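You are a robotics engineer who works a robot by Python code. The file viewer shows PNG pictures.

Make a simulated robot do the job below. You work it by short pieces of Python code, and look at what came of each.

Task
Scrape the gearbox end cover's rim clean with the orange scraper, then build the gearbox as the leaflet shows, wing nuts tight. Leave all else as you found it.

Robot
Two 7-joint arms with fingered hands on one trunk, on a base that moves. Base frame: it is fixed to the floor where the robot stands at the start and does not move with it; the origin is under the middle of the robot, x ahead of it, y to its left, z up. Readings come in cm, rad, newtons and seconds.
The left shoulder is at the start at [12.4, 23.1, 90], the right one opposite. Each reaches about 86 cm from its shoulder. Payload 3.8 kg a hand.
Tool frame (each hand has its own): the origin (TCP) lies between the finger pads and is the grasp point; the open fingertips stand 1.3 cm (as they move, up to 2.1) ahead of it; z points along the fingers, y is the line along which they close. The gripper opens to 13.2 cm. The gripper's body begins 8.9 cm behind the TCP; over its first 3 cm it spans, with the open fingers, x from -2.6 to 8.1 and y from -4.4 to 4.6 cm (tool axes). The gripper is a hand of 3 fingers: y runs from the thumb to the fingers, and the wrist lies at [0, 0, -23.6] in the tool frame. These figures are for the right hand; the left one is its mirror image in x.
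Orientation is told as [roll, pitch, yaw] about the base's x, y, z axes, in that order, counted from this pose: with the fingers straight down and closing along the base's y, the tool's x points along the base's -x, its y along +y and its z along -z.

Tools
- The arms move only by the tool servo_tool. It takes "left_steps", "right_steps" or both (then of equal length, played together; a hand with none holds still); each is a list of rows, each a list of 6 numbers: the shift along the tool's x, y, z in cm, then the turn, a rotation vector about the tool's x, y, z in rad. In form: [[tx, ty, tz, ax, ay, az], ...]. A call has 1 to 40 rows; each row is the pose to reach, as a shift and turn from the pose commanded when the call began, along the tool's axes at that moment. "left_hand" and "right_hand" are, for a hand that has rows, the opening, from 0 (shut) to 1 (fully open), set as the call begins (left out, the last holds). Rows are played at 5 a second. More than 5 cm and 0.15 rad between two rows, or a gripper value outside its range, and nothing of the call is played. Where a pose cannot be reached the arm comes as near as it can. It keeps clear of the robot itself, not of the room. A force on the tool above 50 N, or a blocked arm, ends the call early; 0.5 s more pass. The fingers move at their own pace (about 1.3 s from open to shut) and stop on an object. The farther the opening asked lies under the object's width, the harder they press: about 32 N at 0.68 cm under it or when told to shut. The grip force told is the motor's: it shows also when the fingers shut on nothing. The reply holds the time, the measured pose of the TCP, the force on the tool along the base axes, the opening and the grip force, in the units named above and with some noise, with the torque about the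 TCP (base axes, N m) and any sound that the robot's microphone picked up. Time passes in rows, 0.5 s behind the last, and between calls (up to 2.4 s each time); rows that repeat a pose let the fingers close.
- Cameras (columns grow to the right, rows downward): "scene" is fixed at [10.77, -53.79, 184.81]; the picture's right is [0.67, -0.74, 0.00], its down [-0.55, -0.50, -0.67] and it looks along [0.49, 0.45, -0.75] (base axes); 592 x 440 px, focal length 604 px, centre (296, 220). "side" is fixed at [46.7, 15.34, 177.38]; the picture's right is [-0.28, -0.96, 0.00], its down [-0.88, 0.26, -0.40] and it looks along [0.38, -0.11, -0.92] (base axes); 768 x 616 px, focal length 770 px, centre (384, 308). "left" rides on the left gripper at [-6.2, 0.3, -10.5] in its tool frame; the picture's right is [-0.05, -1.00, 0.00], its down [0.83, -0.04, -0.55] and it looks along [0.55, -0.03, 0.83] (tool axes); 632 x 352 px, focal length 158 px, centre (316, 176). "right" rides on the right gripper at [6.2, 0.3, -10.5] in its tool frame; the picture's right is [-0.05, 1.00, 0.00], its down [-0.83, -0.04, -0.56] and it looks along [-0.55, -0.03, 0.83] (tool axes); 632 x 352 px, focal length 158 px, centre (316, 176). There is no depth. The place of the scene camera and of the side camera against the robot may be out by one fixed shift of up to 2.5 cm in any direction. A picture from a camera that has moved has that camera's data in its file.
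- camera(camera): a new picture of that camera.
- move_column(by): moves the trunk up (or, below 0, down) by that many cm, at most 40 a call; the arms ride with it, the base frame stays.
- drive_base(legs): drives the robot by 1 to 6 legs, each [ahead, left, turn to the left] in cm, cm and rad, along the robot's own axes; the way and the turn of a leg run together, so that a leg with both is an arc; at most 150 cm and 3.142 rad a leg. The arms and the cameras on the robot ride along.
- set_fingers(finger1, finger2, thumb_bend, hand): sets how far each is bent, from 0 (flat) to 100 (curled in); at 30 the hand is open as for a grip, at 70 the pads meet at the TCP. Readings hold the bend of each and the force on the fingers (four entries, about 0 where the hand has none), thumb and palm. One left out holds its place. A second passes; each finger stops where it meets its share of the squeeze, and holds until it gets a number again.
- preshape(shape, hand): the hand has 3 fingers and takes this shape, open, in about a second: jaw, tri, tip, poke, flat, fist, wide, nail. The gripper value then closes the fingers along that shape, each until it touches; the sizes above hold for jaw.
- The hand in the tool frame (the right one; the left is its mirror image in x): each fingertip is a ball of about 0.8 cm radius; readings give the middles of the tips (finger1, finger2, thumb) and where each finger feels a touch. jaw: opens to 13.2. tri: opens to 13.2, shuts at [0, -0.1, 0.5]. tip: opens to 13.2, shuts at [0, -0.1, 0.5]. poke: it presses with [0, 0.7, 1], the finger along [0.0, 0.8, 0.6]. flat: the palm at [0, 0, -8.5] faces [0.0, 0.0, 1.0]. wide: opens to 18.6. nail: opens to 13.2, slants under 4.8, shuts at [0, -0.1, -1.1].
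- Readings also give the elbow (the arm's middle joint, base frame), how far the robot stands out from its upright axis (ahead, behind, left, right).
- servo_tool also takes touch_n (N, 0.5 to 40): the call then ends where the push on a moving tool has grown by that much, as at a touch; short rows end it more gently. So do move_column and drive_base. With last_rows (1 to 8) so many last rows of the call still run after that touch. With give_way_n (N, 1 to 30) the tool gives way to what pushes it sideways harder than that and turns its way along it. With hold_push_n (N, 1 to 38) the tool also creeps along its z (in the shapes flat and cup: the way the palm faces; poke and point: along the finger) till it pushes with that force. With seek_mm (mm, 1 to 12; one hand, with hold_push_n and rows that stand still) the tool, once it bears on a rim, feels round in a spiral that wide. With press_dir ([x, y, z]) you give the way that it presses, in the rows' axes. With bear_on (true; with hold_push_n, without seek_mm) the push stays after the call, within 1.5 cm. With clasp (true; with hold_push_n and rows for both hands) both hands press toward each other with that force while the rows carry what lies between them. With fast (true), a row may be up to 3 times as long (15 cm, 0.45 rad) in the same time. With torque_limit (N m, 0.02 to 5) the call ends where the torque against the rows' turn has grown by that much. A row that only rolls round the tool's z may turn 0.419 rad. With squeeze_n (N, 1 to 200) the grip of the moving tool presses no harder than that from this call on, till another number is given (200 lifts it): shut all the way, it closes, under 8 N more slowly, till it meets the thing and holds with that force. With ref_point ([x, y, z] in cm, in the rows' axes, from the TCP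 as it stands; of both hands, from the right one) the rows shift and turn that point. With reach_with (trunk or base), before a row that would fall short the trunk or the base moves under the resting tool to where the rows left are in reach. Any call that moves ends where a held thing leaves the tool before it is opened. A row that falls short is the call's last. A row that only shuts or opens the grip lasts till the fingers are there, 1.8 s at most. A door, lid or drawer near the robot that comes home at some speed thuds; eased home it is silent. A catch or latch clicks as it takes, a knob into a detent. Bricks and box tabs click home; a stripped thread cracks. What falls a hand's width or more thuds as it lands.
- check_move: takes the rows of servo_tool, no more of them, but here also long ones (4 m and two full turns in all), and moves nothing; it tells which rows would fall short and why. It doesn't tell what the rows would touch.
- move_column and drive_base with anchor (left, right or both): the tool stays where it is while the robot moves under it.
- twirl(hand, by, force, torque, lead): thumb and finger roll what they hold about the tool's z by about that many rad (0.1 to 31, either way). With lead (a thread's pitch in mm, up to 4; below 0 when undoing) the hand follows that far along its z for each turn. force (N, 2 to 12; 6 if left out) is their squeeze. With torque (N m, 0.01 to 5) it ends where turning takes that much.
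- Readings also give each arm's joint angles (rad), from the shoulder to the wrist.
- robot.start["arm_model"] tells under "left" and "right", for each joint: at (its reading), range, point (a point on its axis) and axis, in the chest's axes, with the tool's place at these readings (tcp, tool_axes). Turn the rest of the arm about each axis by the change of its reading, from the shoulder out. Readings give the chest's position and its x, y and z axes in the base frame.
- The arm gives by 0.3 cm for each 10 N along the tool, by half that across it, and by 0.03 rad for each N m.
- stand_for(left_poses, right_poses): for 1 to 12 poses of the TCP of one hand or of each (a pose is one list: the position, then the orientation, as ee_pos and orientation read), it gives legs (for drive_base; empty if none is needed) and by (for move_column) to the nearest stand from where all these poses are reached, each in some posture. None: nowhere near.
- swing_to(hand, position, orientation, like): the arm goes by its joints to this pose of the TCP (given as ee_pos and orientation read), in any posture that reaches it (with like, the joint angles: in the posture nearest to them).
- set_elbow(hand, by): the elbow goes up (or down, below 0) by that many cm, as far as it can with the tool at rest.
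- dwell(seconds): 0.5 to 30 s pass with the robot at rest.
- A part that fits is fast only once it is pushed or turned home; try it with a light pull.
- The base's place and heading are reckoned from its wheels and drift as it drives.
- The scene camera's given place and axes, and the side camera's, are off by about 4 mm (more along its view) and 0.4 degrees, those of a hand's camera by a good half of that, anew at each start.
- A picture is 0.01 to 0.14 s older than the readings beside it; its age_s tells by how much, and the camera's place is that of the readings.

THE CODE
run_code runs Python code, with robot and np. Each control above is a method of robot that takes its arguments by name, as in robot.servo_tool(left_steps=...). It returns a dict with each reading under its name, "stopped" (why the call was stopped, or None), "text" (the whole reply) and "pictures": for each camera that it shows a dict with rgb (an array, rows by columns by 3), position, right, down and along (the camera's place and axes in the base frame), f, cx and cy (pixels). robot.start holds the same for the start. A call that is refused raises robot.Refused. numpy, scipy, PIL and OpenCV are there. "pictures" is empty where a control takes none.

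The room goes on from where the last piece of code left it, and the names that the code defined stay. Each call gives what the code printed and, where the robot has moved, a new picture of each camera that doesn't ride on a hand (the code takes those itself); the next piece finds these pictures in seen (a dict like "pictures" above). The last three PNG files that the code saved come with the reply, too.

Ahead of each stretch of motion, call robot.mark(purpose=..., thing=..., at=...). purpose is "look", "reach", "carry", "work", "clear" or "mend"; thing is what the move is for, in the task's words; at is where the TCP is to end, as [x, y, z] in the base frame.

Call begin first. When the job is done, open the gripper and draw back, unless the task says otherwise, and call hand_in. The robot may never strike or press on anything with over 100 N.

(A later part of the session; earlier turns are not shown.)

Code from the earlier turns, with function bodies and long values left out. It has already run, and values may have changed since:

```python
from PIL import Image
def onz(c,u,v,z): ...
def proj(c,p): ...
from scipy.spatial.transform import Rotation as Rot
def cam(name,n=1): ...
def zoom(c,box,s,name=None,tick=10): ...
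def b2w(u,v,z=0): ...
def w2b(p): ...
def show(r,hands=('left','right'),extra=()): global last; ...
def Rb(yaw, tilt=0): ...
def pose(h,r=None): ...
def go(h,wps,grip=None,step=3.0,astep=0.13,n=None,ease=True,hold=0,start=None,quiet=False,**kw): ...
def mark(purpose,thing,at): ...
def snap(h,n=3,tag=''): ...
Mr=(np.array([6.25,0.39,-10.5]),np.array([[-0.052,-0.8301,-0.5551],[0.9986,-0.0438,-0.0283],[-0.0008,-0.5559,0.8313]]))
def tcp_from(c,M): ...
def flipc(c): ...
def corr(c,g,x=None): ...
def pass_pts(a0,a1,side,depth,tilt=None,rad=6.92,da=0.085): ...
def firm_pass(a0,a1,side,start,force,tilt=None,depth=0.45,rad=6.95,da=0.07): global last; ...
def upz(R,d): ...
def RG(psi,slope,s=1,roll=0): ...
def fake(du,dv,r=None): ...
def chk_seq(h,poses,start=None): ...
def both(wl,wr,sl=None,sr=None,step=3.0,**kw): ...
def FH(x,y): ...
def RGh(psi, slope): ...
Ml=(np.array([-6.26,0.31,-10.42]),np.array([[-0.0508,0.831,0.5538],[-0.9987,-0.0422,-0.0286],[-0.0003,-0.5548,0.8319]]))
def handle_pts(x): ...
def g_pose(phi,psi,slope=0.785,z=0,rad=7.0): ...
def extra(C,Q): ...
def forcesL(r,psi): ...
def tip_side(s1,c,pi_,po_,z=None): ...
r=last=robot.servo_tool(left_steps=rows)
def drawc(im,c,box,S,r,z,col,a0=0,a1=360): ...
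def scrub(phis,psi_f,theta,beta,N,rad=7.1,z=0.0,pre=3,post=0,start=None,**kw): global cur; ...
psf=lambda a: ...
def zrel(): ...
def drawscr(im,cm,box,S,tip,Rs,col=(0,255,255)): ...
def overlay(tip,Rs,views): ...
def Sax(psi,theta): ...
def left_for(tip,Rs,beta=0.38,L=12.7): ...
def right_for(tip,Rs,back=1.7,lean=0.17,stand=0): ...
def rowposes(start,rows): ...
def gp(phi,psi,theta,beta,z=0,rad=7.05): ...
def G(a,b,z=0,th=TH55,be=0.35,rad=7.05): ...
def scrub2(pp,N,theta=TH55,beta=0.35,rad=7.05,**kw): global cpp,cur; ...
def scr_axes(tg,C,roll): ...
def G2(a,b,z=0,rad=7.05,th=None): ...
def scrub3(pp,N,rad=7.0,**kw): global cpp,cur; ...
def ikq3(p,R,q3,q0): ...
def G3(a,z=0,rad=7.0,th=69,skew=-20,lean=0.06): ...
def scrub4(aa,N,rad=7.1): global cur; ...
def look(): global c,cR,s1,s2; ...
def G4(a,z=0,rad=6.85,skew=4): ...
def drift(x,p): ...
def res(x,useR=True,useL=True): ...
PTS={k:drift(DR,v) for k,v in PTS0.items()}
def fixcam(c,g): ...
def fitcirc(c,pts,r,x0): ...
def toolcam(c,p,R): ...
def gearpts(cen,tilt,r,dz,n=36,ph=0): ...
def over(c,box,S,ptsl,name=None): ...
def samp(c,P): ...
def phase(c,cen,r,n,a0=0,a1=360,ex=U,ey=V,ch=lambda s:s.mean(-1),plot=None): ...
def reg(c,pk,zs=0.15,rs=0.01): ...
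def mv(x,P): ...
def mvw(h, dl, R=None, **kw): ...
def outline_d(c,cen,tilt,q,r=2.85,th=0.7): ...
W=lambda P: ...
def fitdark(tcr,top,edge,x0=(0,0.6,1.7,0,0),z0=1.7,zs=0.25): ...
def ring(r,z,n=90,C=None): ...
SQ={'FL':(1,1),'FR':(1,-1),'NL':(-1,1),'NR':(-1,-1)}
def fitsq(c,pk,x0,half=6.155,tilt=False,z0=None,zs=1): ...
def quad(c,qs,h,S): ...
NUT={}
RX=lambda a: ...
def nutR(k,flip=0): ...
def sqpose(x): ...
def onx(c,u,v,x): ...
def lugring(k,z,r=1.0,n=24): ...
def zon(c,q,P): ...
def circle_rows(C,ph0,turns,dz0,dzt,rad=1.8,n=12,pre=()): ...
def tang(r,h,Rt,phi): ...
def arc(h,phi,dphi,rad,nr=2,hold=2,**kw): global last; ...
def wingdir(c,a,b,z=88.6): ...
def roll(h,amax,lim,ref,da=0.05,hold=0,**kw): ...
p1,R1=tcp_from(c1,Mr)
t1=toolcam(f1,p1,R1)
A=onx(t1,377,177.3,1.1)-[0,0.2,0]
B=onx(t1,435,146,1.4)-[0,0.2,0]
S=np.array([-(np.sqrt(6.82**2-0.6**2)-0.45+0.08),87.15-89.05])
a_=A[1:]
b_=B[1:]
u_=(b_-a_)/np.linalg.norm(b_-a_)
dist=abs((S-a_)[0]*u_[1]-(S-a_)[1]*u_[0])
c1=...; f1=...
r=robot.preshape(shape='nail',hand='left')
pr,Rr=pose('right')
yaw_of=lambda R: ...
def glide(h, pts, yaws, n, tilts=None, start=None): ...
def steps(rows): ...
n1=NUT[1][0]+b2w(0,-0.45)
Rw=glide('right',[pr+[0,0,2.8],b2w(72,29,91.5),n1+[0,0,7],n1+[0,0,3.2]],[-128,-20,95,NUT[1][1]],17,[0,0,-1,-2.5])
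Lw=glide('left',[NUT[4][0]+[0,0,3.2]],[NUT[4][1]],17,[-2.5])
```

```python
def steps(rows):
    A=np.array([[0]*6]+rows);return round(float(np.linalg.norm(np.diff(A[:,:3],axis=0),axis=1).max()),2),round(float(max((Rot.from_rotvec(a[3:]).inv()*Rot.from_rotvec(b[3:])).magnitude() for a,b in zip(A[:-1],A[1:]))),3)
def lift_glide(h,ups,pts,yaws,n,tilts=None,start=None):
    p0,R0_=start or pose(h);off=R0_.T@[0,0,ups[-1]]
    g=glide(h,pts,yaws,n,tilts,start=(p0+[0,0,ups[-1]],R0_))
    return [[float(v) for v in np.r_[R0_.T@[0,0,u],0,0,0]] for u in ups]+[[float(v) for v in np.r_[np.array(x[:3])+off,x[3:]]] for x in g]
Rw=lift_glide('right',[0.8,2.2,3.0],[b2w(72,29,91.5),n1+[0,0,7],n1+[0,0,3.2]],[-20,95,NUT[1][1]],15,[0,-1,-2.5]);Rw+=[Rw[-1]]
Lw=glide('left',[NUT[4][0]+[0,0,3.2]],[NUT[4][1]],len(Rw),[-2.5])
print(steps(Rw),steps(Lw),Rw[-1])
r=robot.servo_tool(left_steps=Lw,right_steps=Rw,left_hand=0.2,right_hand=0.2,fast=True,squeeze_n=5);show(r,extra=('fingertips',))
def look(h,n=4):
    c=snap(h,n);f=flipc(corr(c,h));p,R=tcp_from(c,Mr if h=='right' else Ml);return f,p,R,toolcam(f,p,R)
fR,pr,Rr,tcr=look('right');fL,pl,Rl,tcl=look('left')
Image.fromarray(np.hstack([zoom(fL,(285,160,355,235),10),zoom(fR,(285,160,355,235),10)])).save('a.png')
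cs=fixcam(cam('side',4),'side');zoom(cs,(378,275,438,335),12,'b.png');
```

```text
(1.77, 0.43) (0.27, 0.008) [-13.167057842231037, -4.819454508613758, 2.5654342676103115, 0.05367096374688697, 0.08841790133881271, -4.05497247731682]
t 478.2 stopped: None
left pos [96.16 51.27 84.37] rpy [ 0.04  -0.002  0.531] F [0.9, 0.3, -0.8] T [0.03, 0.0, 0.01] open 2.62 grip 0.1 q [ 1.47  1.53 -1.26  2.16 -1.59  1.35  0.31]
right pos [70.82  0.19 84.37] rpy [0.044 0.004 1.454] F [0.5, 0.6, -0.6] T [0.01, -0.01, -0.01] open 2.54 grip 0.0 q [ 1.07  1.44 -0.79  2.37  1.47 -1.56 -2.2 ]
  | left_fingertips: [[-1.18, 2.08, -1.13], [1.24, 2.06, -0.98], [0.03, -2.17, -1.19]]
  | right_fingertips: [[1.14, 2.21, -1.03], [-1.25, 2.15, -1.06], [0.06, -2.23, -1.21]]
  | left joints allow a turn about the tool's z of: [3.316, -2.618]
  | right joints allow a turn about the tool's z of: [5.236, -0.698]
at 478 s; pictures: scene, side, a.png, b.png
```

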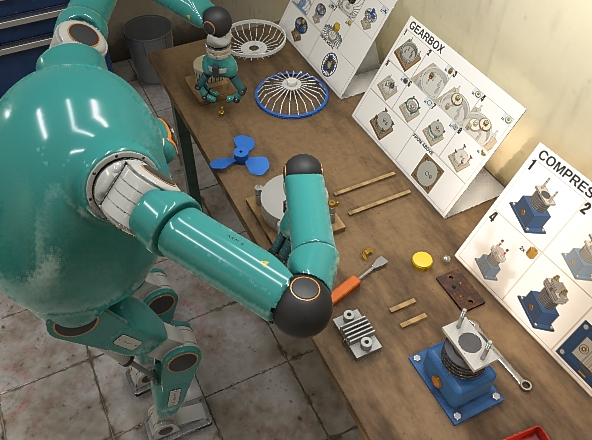

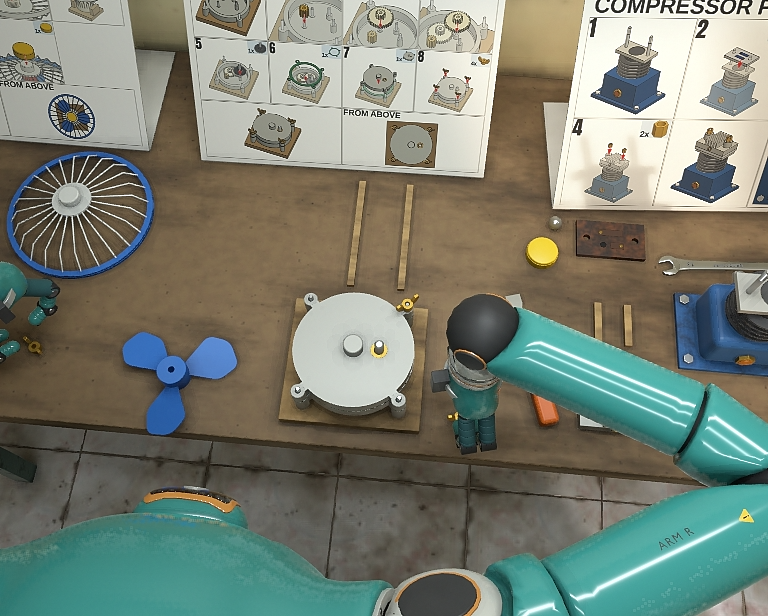

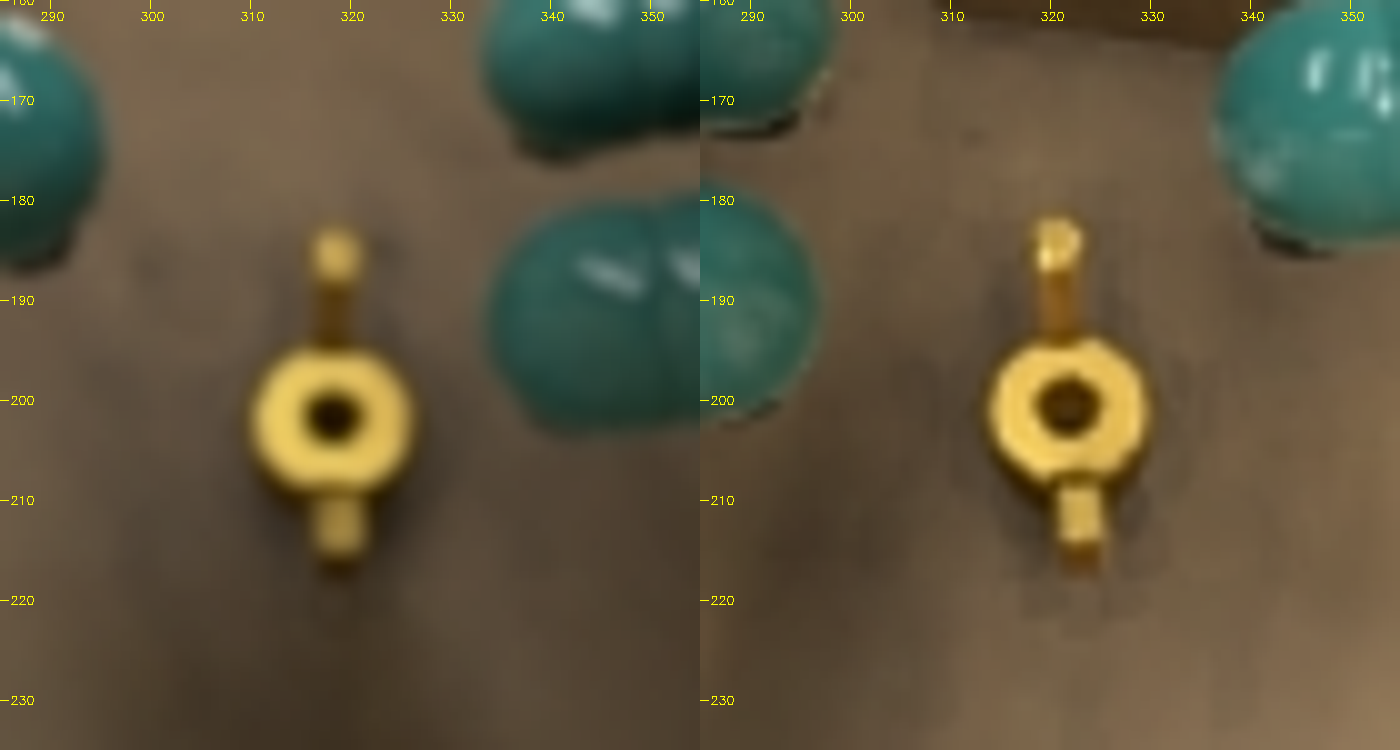

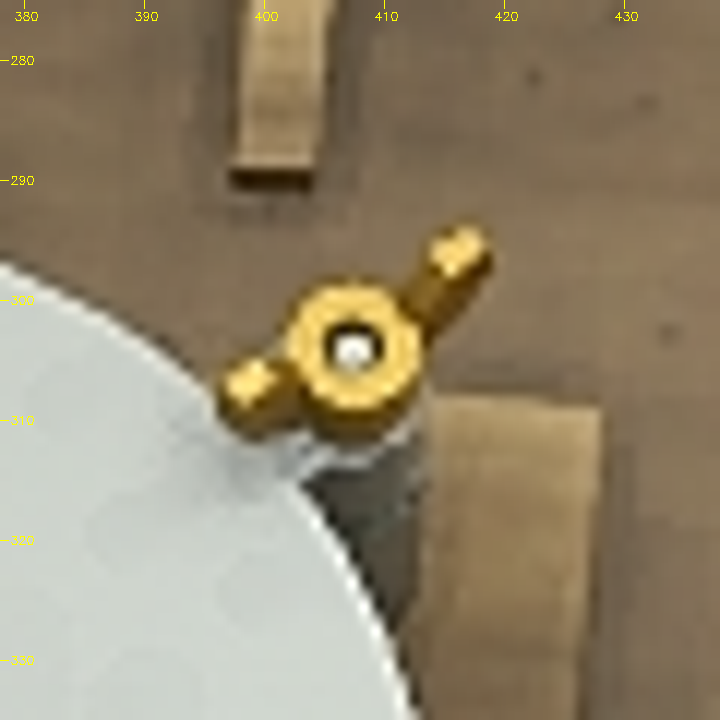

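```python
def nut_down(h,f,p,R,hole,wa,wb,NP):
    z=81.18+(p[2]-pose(h)[0][2])/2
    n0=onz(f,*hole,z);wd=wingdir(f,wa,wb,z+0.67);y0=yaw_of(R);wd=y0+(wd-y0+90)%180-90;print('nut',w2b(n0),'wing dir',wd,'yaw',y0)
    Rn=Rb(np.radians(wd))@RX(-2.5);t=n0-Rn@NP
    return go(h,[(t+[0,0,2.4],Rn),(t+[0,0,-0.45],Rn)],step=0.45,start=(p,R),touch_n=2,ease=False)
r=nut_down('left',fL,pl,Rl,(318.2,201.7),(318.5,185.4),(319,212.5),np.array([-0.07,0.05,-1.42]))
fL,pl,Rl,tcl=look('left');zoom(fL,(270,135,360,215),11,'a.png');
```

```text
nut [71.05 82.4  81.21] wing dir 54.327326042264076 yaw 51.49814272378501
t 481.2 stopped: stopped in row 12 (left hand): the force on the tool changed by as much as was asked; the commanded pose now lies on the row's line, as far along as the tool got
left pos [95.75 51.63 79.8 ] rpy [0.046 0.001 0.582] F [0.5, 0.0, 2.6] T [-0.02, -0.01, 0.02] open 2.63 grip 0.1 q [ 1.38  1.49 -1.3   2.14 -1.69  1.28  0.38]
  | left_bend: [67.0, 67.0, 51.0]
  | left_finger forces: [0.0, 0.0, 0.1, 0.1, 1.0, 0.0]
  | left_fingertips: [[-1.18, 2.08, -1.13], [1.24, 2.06, -0.98], [0.03, -2.17, -1.19]]
  | left joints allow a turn about the tool's z of: [3.316, -2.618]
  | stopped in row 12 (left hand): the force on the tool changed by as much as was asked; the commanded pose now lies on the row's line, as far along as the tool got
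  bench [70.75 82.63 79.8 ] rows 12
at 481 s; pictures: scene, side, a.png
```

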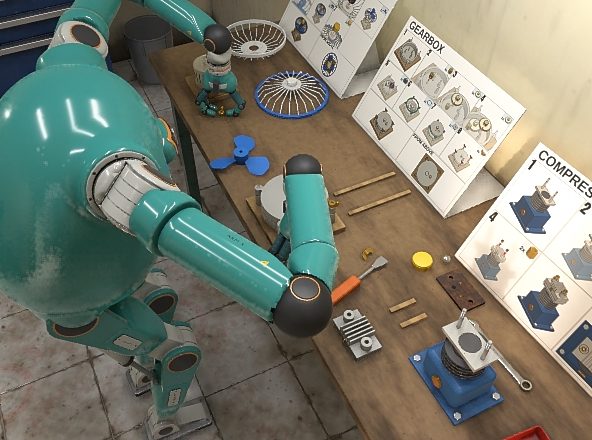

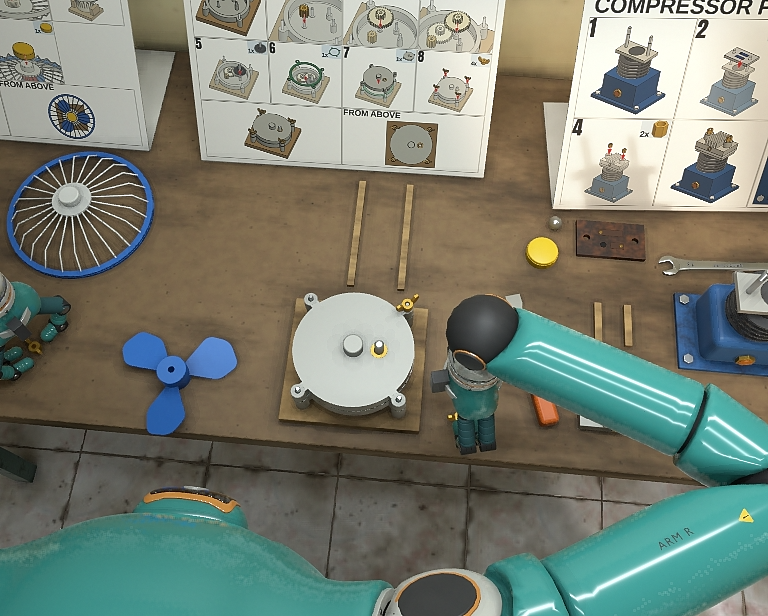

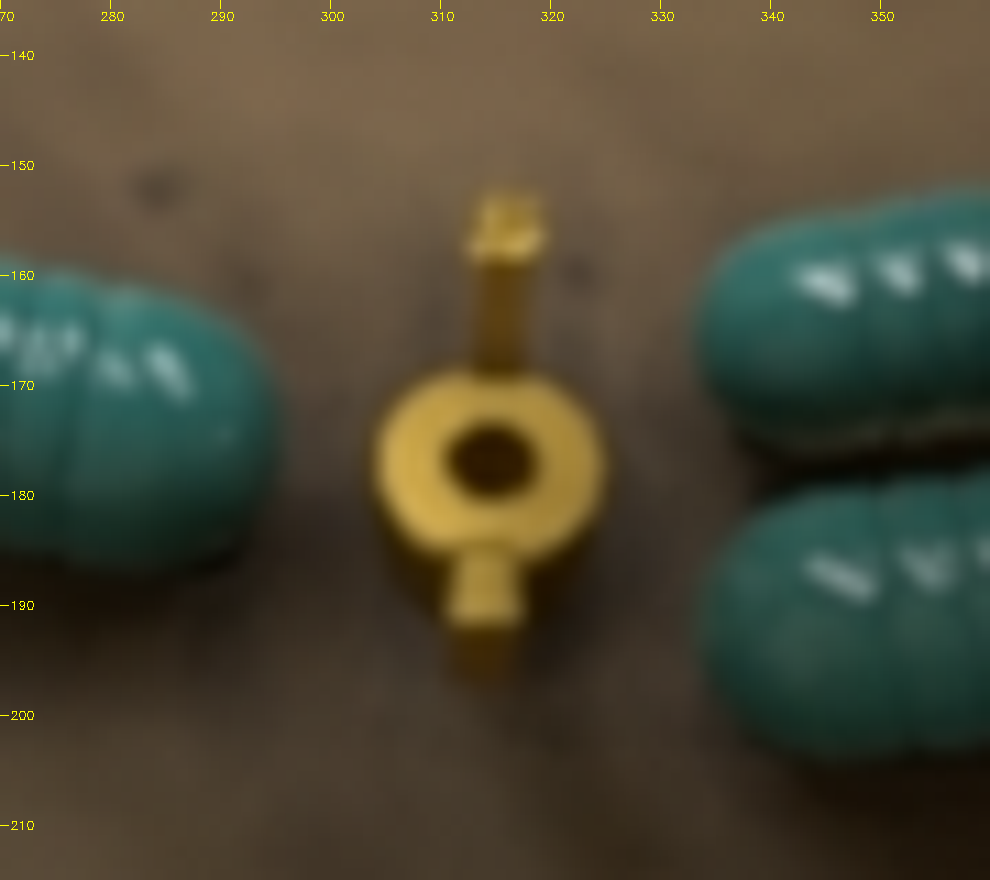

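```python
def nut_pick(h,dx=0,dy=0):
    r=robot.servo_tool(**{h+'_steps':[[dx,dy,0,0,0,0]]*6,h+'_hand':0},squeeze_n=5,hold_push_n=3);show(r,(h,),extra=(h+'_fingertips',h+'_finger forces'))
    return mvw(h,[[0,0,0.4],[0,0,1.1],[0,0,1.9]])
r=nut_pick('left',-0.12)
fL,pl,Rl,tcl=look('left');zoom(fL,(270,135,360,215),11,'a.png');
```

```text
t 482.9 stopped: None
left pos [95.92 51.6  79.76] rpy [0.048 0.001 0.582] F [0.2, -1.0, 1.7] T [-0.01, -0.01, -0.03] open 0.6 grip 4.8 q [ 1.38  1.48 -1.3   2.13 -1.69  1.28  0.37]
  | left_finger forces: [2.1, 2.5, 0.1, 0.1, 5.0, 0.1]
  | left_fingertips: [[-1.16, 0.88, -1.11], [1.18, 0.89, -1.06], [0.03, -1.39, -1.21]]
  | left joints allow a turn about the tool's z of: [3.316, -2.618]
t 484.0 stopped: None
left pos [95.91 51.59 81.64] rpy [0.048 0.001 0.582] F [1.2, -0.4, 0.2] T [0.02, 0.0, -0.03] open 0.52 grip 4.8 q [ 1.4   1.51 -1.27  2.15 -1.65  1.32  0.37]
  | left_finger forces: [2.2, 2.5, 0.0, 0.1, 4.3, 0.1]
  | left_fingertips: [[-1.16, 0.88, -1.11], [1.14, 1.03, -0.94], [0.03, -1.39, -1.21]]
  | left joints allow a turn about the tool's z of: [3.316, -2.618]
  bench [70.91 82.65 81.64]
at 484 s; pictures: scene, side, a.png
```

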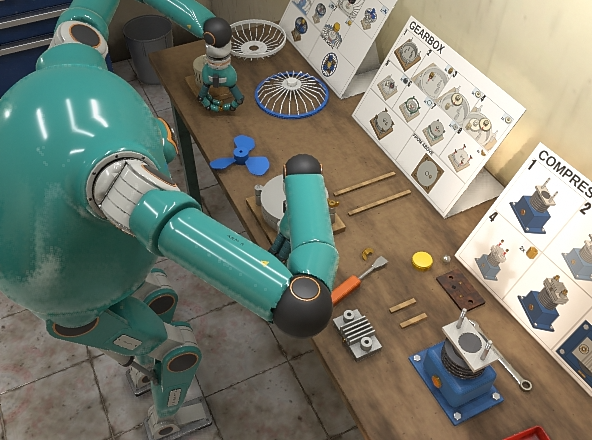

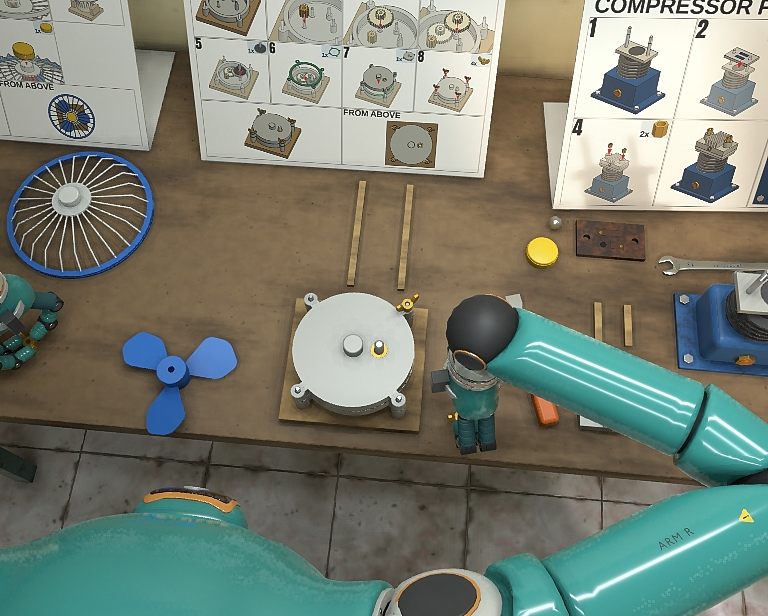

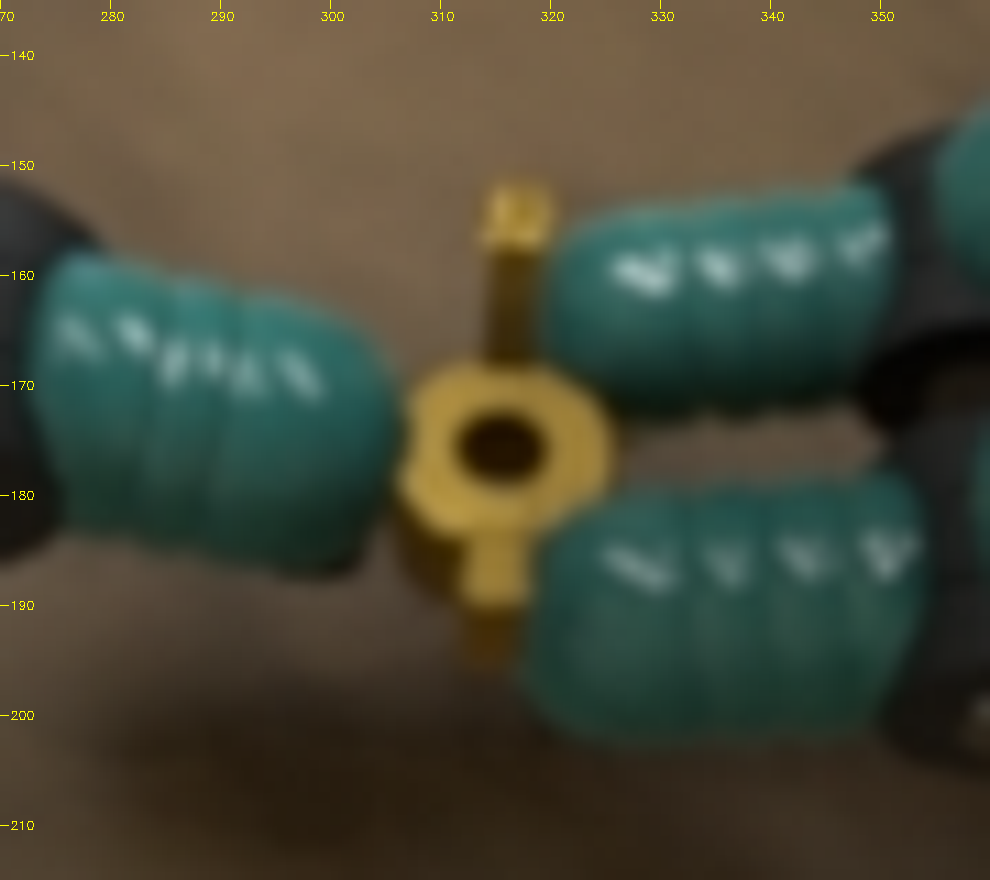

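```python
NBL=onz(tcl,315.7,175.8,-1.42)+[0,-0.04,1.0];print(NBL)
Rn=Rb(np.radians(150));t=PTS['studNL']-Rn@NBL
mark('carry','wing nut',t)
Lw=glide('left',[pl+b2w(-0.3,-1.5,5.5),b2w(69,68,92),t+b2w(0.5,5,4),t+[0,0,1.6]],[62,100,143,150],19,[-2,-1,0,0],start=(pl,Rl));Lw+=[Lw[-1]]
print(steps(Lw));print(robot.check_move(left_steps=Lw)['text'])
```

```text
[-0.14 -0.07 -0.42]
(3.17, 0.146)
every row is in reach
left fingertips at the last pose, as now bent (base frame): [[76.7, 19.9, 89.9], [78.1, 17.9, 89.8], [79.2, 20.4, 90.0]]
at 484 s; pictures: scene, side
```

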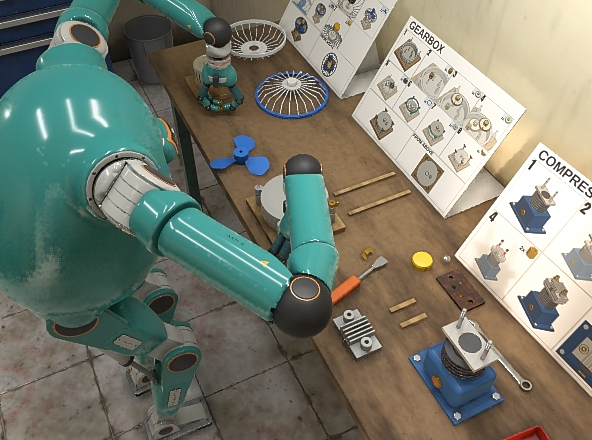

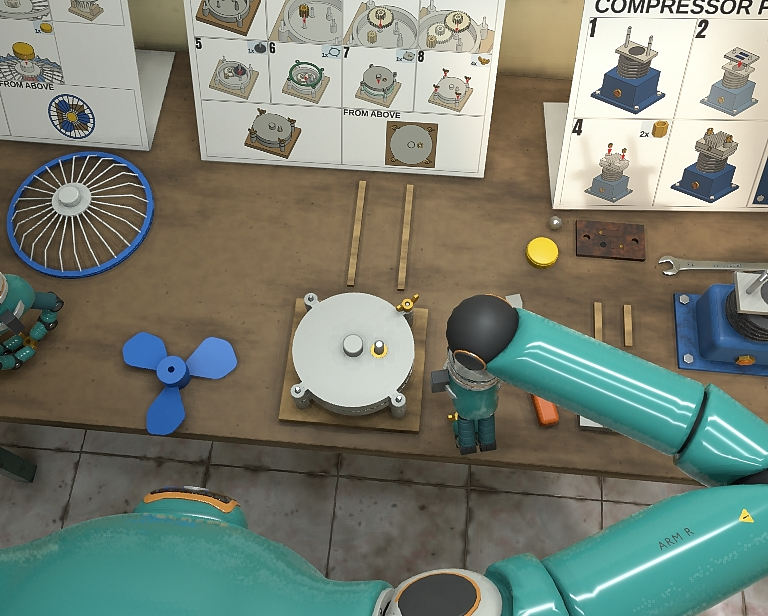

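```python
r=robot.servo_tool(left_steps=Lw);show(r,('left',),extra=('left_fingertips','left_finger forces'))
fL,pl,Rl,tcl=look('left');cs=fixcam(cam('side',4),'side')
# the cover slid a little; the studs did not
for k in['knob','bush']+['top'+k for k in SQ]: PTS[k+'_']=PTS[k]+b2w(-0.03,0.09,0.04)
PTS['shaft_']=PTS['shaft']+b2w(0,0.12)
over(fL,(220,90,410,240),7,[(np.array([PTS['stud'+k] for k in SQ]+[PTS['shaft_'],PTS['knob_']]),(255,0,0))],'a.png')
over(cs,(265,350,335,420),12,[(PTS['studNL'],(255,0,0))],'b.png');
```

```text
t 488.3 stopped: None
left pos [78.05 19.61 88.75] rpy [-0.001  0.005  2.246] F [0.9, 1.1, 0.2] T [-0.02, -0.01, 0.0] open 0.52 grip 4.9 q [ 1.9   0.5  -1.32  1.95 -1.58  1.54  2.89]
  | left_finger forces: [2.1, 2.9, 0.1, 0.1, 4.6, 0.0]
  | left_fingertips: [[-1.16, 0.88, -1.11], [1.23, 0.91, -1.2], [0.03, -1.39, -1.21]]
  | left joints allow a turn about the tool's z of: [5.76, 0.0]
at 488 s; pictures: scene, side, a.png, b.png
```

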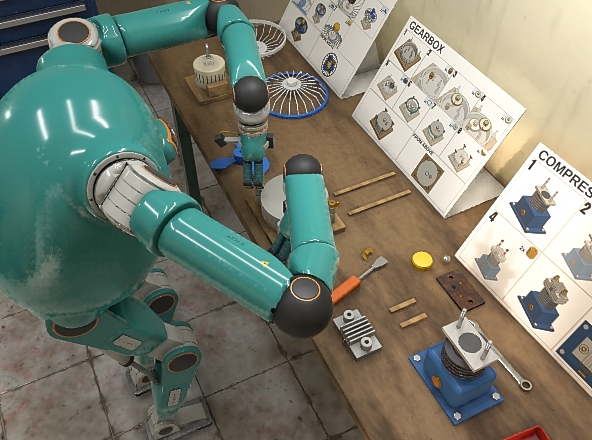

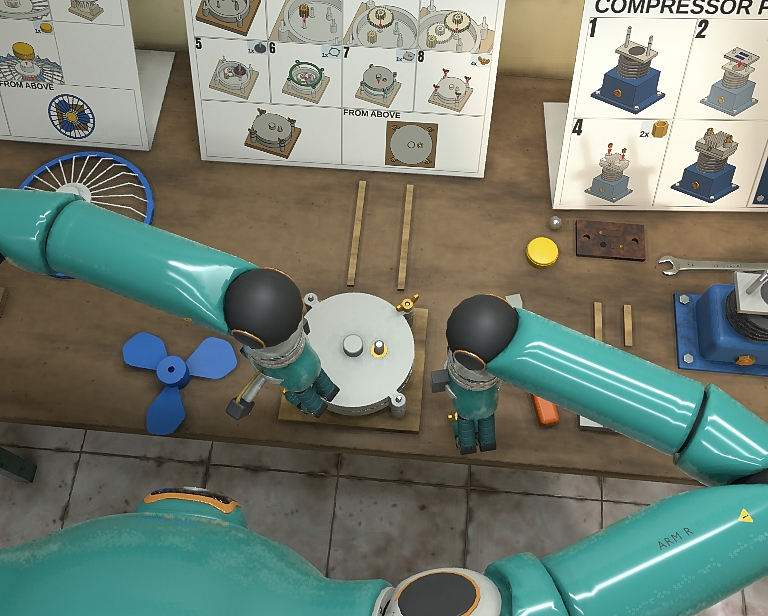

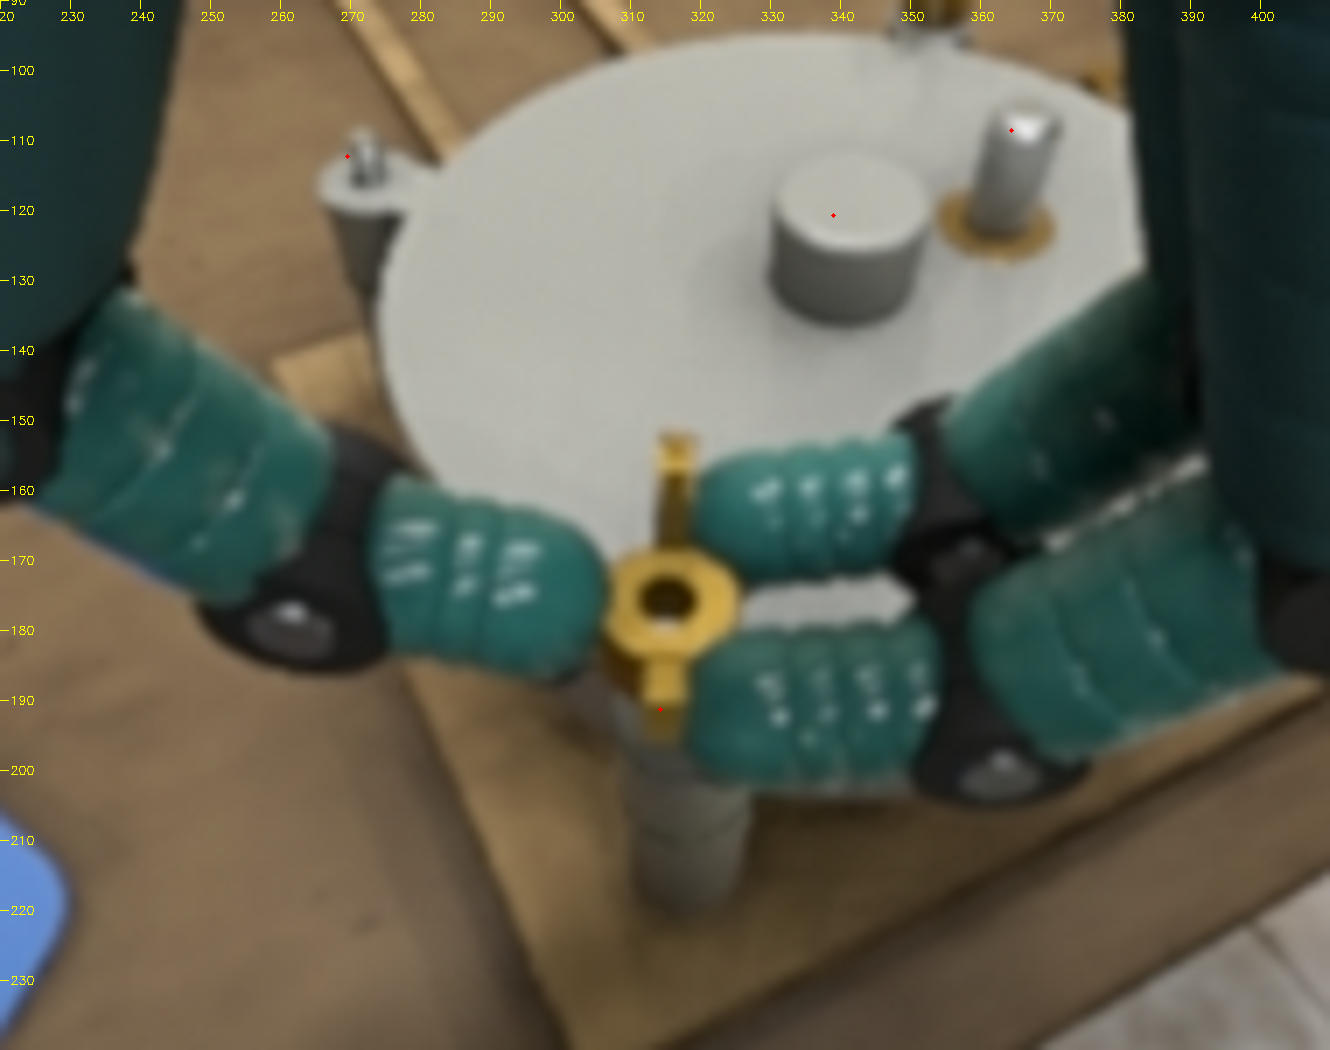

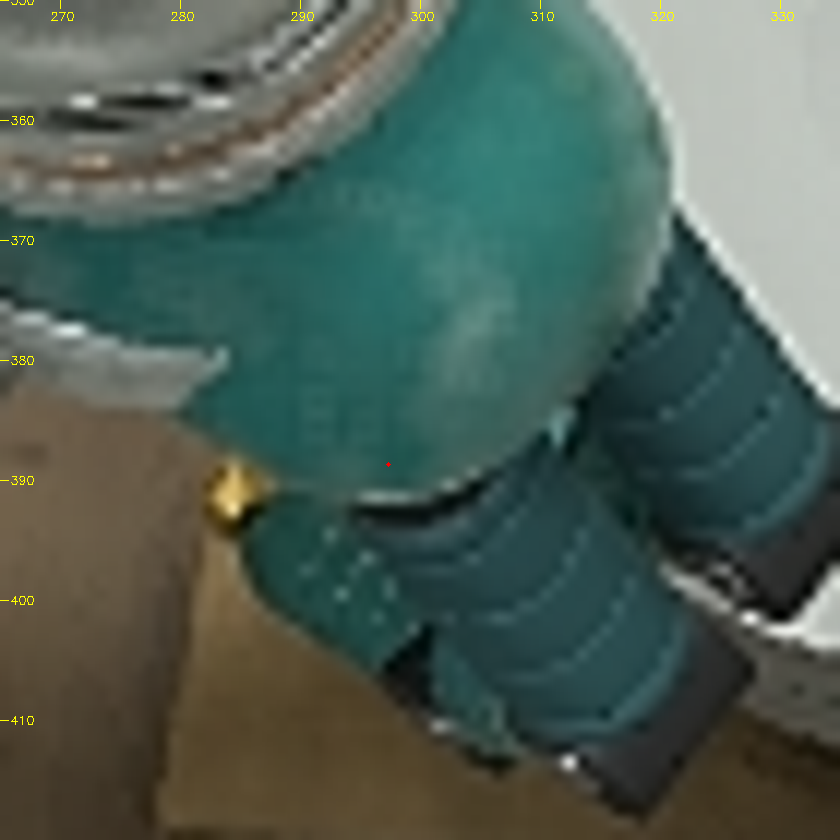

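```python
import inspect
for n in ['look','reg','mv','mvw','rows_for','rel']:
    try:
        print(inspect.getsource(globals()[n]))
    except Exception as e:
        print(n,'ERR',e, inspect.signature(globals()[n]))
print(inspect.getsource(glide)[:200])
im=over(fL,(240,80,400,240),6,[(np.array([PTS[k] for k in ['shaft_','knob_','bush_','studFL','topFL_','studNL','topNL_']]),(255,0,0))],'a.png')
```

```text
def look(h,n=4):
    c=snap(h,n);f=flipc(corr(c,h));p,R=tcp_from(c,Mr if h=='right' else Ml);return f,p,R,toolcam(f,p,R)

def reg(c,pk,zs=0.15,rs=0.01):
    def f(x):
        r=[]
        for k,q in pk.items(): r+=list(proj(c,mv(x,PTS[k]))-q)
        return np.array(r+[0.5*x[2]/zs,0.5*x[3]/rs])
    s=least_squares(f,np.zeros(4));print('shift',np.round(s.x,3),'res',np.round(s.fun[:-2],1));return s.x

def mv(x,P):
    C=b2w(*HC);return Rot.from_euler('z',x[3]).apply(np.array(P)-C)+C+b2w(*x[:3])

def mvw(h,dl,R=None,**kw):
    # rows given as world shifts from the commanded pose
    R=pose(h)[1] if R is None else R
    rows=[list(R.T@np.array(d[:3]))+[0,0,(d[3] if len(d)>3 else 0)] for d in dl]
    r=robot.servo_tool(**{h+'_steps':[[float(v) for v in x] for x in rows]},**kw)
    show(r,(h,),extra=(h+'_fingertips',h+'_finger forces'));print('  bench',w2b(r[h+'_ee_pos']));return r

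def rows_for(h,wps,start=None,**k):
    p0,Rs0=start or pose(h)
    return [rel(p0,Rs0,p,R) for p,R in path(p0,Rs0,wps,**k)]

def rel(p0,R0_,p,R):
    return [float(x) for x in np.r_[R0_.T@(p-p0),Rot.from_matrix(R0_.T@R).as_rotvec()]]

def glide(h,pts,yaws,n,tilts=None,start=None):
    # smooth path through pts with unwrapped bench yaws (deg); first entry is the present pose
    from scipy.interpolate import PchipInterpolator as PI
at 488 s; pictures: a.png
```

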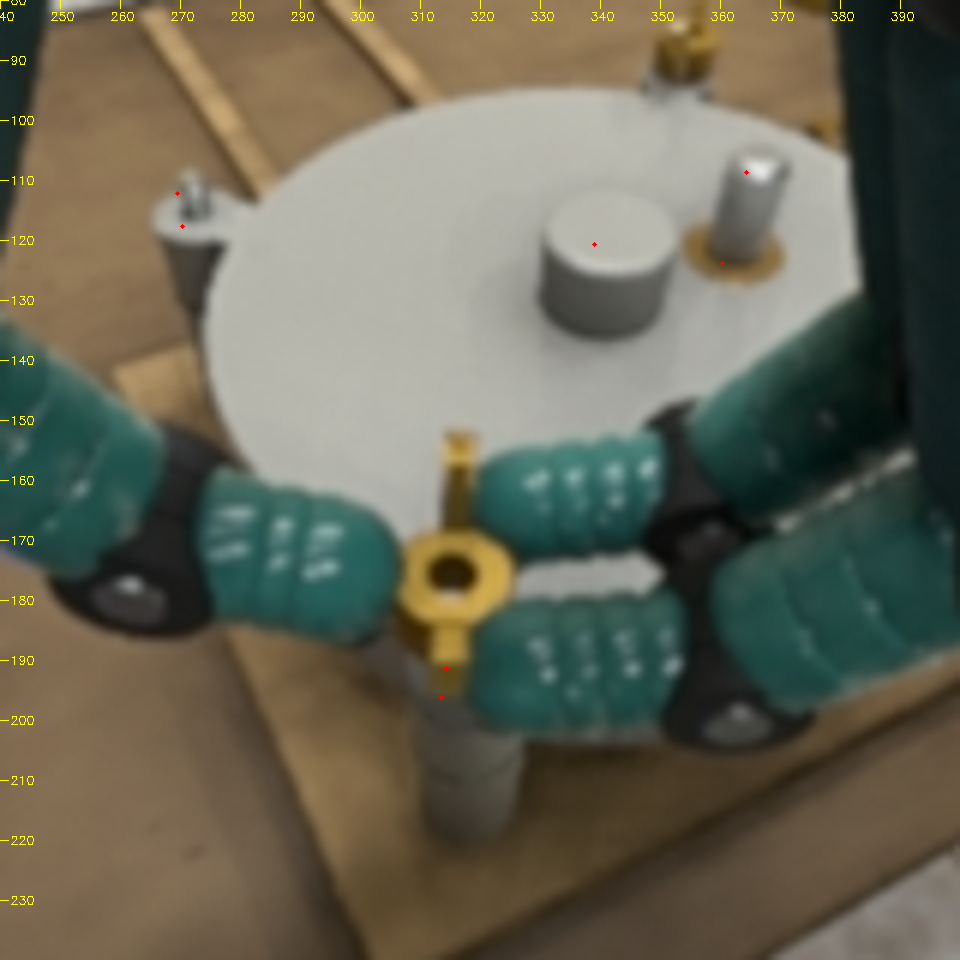

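```python
x=reg(fL,{'shaft_':(366.4,107.5),'knob_':(341.6,118.3),'bush_':(362.3,121.8),'studFL':(271.6,109.3),'topFL_':(272.2,115.7)})
e=pl+Rl@NBL-mv(x,PTS['studNL']);print('e',e,w2b(e),Rl.T@e)
ims=over(fL,(285,145,345,235),10,[(mv(x,lugring('NL',82.0,0.9)),(255,0,0)),(mv(x,lugring('NL',86.94,0.9)),(0,0,255)),(mv(x,PTS['studNL']),(0,255,0)),(np.array([pl+Rl@(NBL+[0,0,-1.0]),pl+Rl@NBL]),(255,0,255))],'a.png')
```

```text
shift [ 0.1  -0.3   0.12 -0.01] res [ 0.1 -0.9 -0.5  0.2  0.   0.2  0.2  0.8  0.2 -0.2]
e [-0.18  0.37  1.42] [-0.31  0.28  1.42] [-0.4  -0.09 -1.42]
at 488 s; pictures: a.png
```

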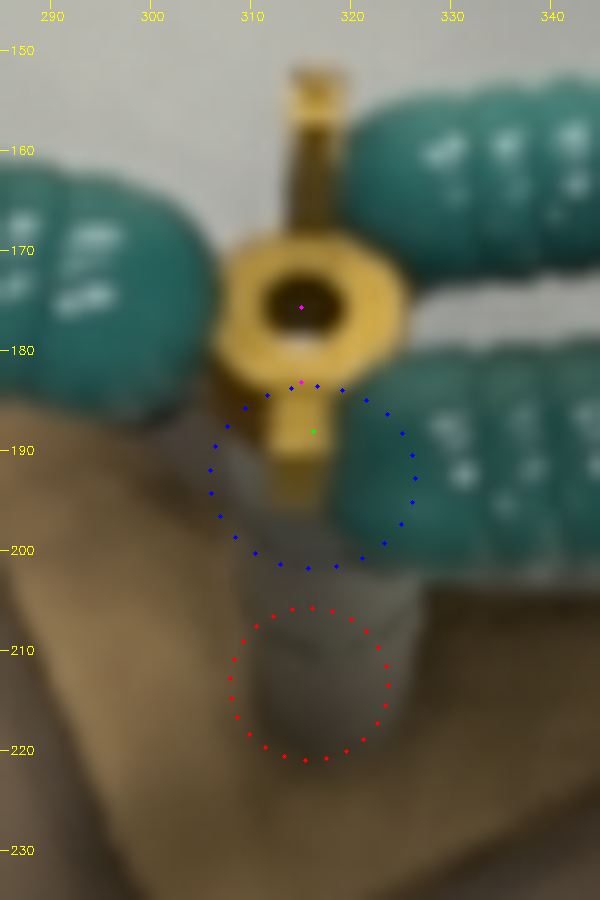

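```python
PTS['baseNL']=np.r_[PTS['studNL'][:2],82.0]
x=reg(fL,{'shaft_':(366.4,107.5),'knob_':(341.6,118.3),'bush_':(362.3,121.8),'studFL':(271.6,109.3),'topFL_':(272.2,115.7),'baseNL':(317.8,213.5)},rs=0.04)
e=pl+Rl@NBL-mv(x,PTS['studNL']);print('e',e,w2b(e),Rl.T@e)
ims=over(fL,(285,145,345,235),10,[(mv(x,lugring('NL',82.0,0.9)),(255,0,0)),(mv(x,lugring('NL',86.94,0.9)),(0,0,255)),(mv(x,PTS['studNL']),(0,255,0)),(np.array([pl+Rl@(NBL+[0,0,-1.0]),pl+Rl@NBL]),(255,0,255))],'a.png')
s=fixcam(cam('side',4),'side');q=proj(s,PTS['studNL']);print(q)
Image.fromarray(over(s,(int(q[0])-50,int(q[1])-50,int(q[0])+50,int(q[1])+50),8,[(PTS['studNL'],(0,255,0))])).save('b.png')
```

```text
shift [ 0.1  -0.35  0.11  0.  ] res [ 0.2 -1.1 -0.1  0.2  0.2 -0.   0.2  1.2  0.2  0.2 -0.7 -0.2]
e [-0.07  0.46  1.43] [-0.23  0.4   1.43] [-0.4  -0.22 -1.43]
[297.34 388.74]
at 488 s; pictures: a.png, b.png
```

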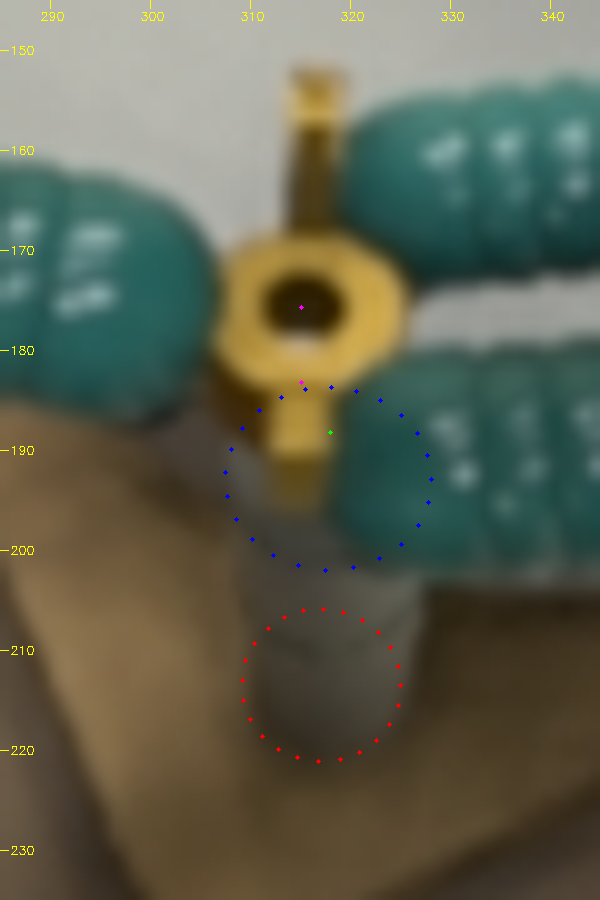

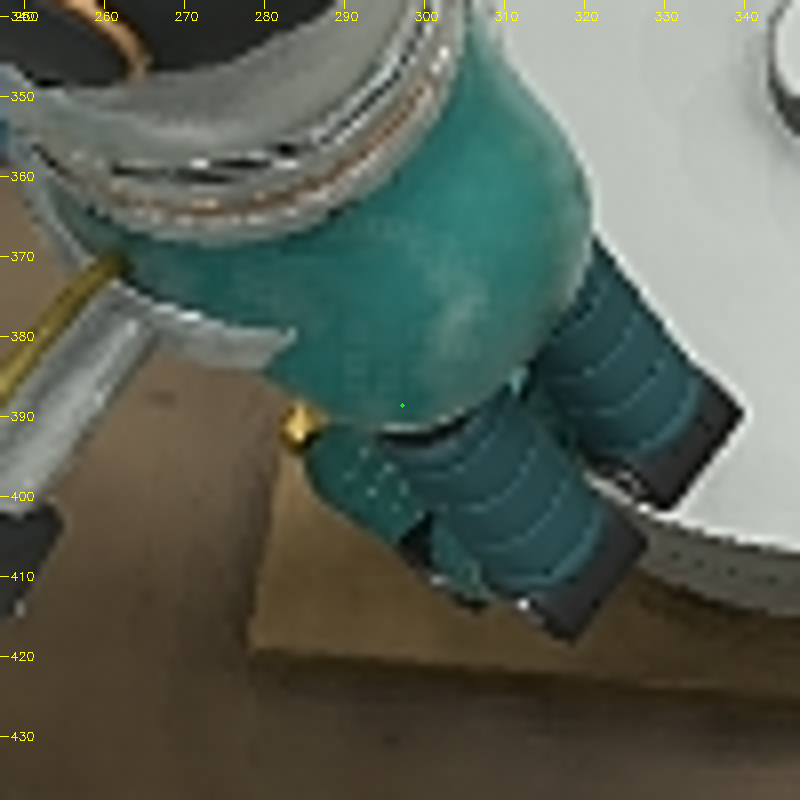

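```python
ex=np.r_[-e[:2],0]
mark('carry','wing nut onto near-left stud',pl+ex-[0,0,1.7])
r=mvw('left',[ex*min(1,z/0.6)-[0,0,z] for z in (0.3,0.6,0.9,1.2,1.45,1.7,1.9,2.1,2.3)],touch_n=1.5)
fL,pl2,Rl2,tcl=look('left')
print(pl2-pl)
ims=over(fL,(240,80,400,240),6,[(np.array([mv(x,PTS[k]) for k in ['shaft_','knob_','bush_','studFL','topFL_','studNL','baseNL']]),(255,0,0)),(np.array([pl2+Rl2@(NBL+[0,0,-1.0]),pl2+Rl2@NBL]),(255,0,255))],'a.png')
```

```text
t 490.1 stopped: stopped in row 7 (left hand): the force on the tool changed by as much as was asked; the commanded pose now lies on the row's line, as far along as the tool got
left pos [78.08 19.02 87.55] rpy [-0.001  0.005  2.244] F [0.5, -0.2, 0.7] T [-0.03, 0.01, -0.01] open 0.53 grip 5.2 q [ 1.88  0.48 -1.34  1.93 -1.61  1.52  2.88]
  | left_finger forces: [2.4, 2.9, 0.0, 0.0, 4.7, 0.0]
  | left_fingertips: [[-1.2, 1.05, -1.06], [1.23, 0.91, -1.2], [0.03, -1.39, -1.21]]
  | left joints allow a turn about the tool's z of: [5.76, -0.175]
  | stopped in row 7 (left hand): the force on the tool changed by as much as was asked; the commanded pose now lies on the row's line, as far along as the tool got
  bench [66.   45.85 87.55]
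[ 0.01 -0.42 -1.37]
at 490 s; pictures: scene, side, a.png
```

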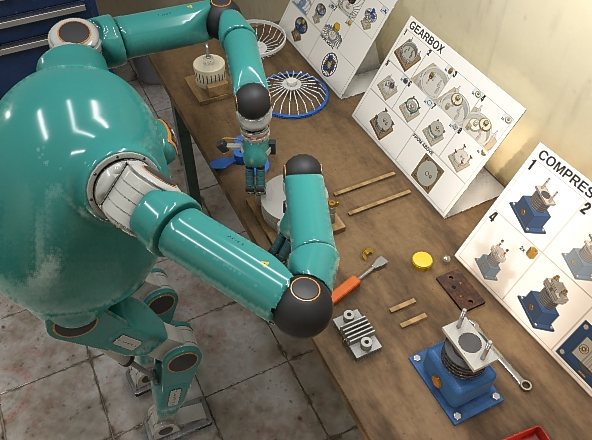

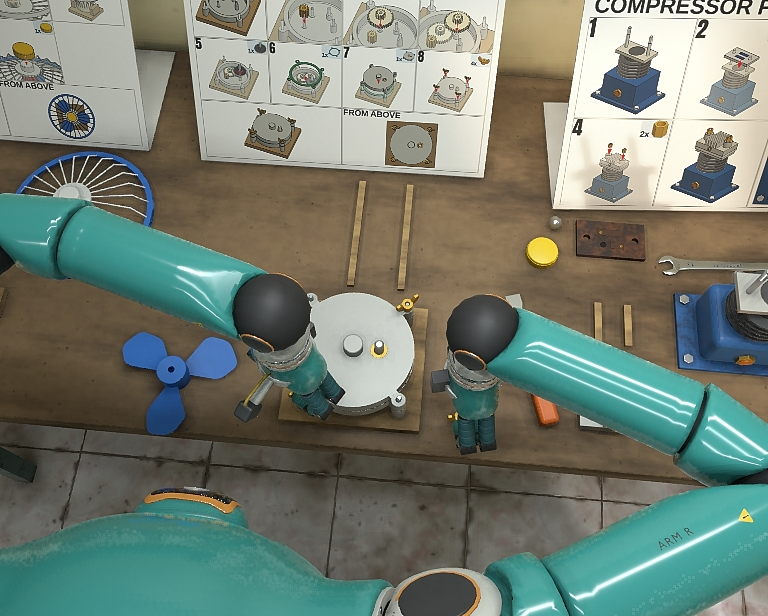

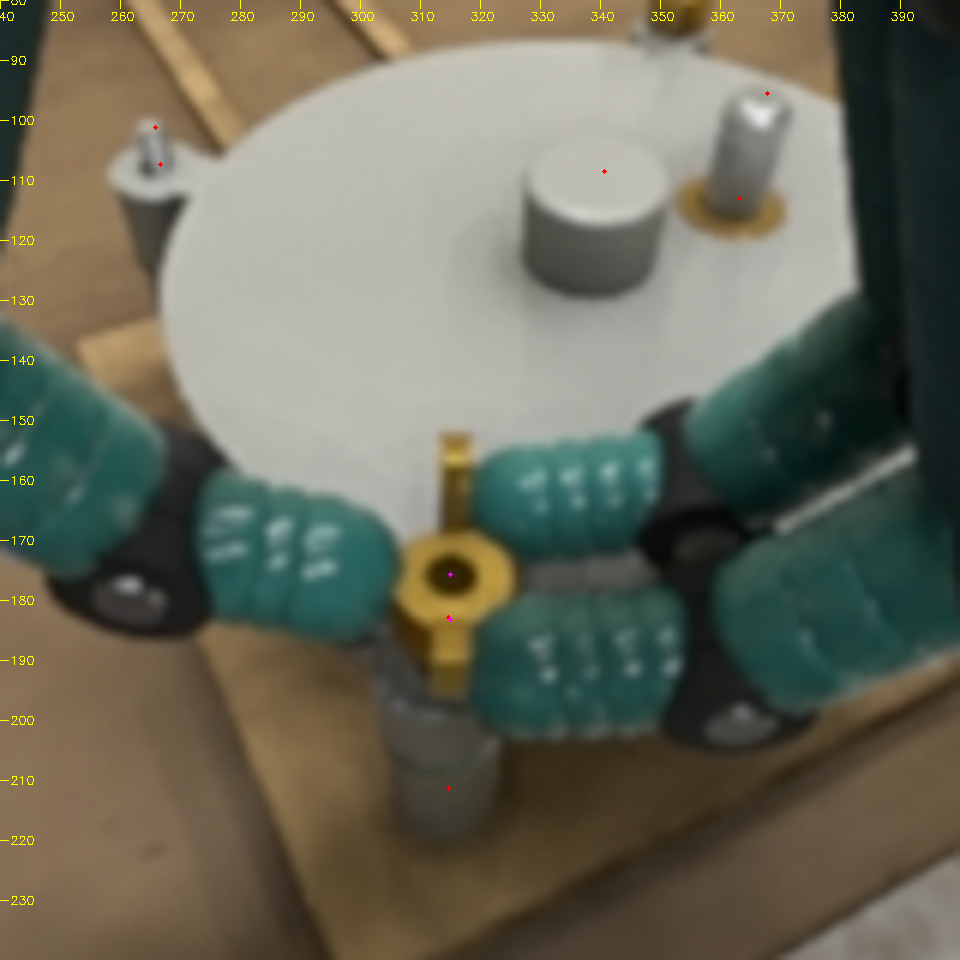

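```python
Image.fromarray(over(fL,(250,85,380,135),8,[])).save('b.png')
x2=reg(fL,{'shaft_':(366.7,98.0),'knob_':(339.4,110.0),'bush_':(362.0,114.8),'studFL':(264.8,101.3),'topFL_':(265.2,108.3),'baseNL':(313.9,213.0)},rs=0.04)
e2=pl2+Rl2@NBL-mv(x2,PTS['studNL']);print('e',e2,Rl2.T@e2)
ims=over(fL,(285,145,345,235),10,[(mv(x2,lugring('NL',82.0,0.9)),(255,0,0)),(mv(x2,lugring('NL',86.94,0.9)),(0,0,255)),(mv(x2,PTS['studNL']),(0,255,0)),(np.array([pl2+Rl2@(NBL+[0,0,-1.0]),pl2+Rl2@NBL]),(255,0,255))],'a.png')
```

```text
shift [ 0.03 -0.16  0.05  0.  ] res [ 0.  -0.9  0.  -0.   0.3 -0.3 -0.1  1.2  0.5  0.3 -0.7 -0. ]
e [-0.1  -0.18  0.13] [ 0.08  0.19 -0.13]
at 490 s; pictures: b.png, a.png
```

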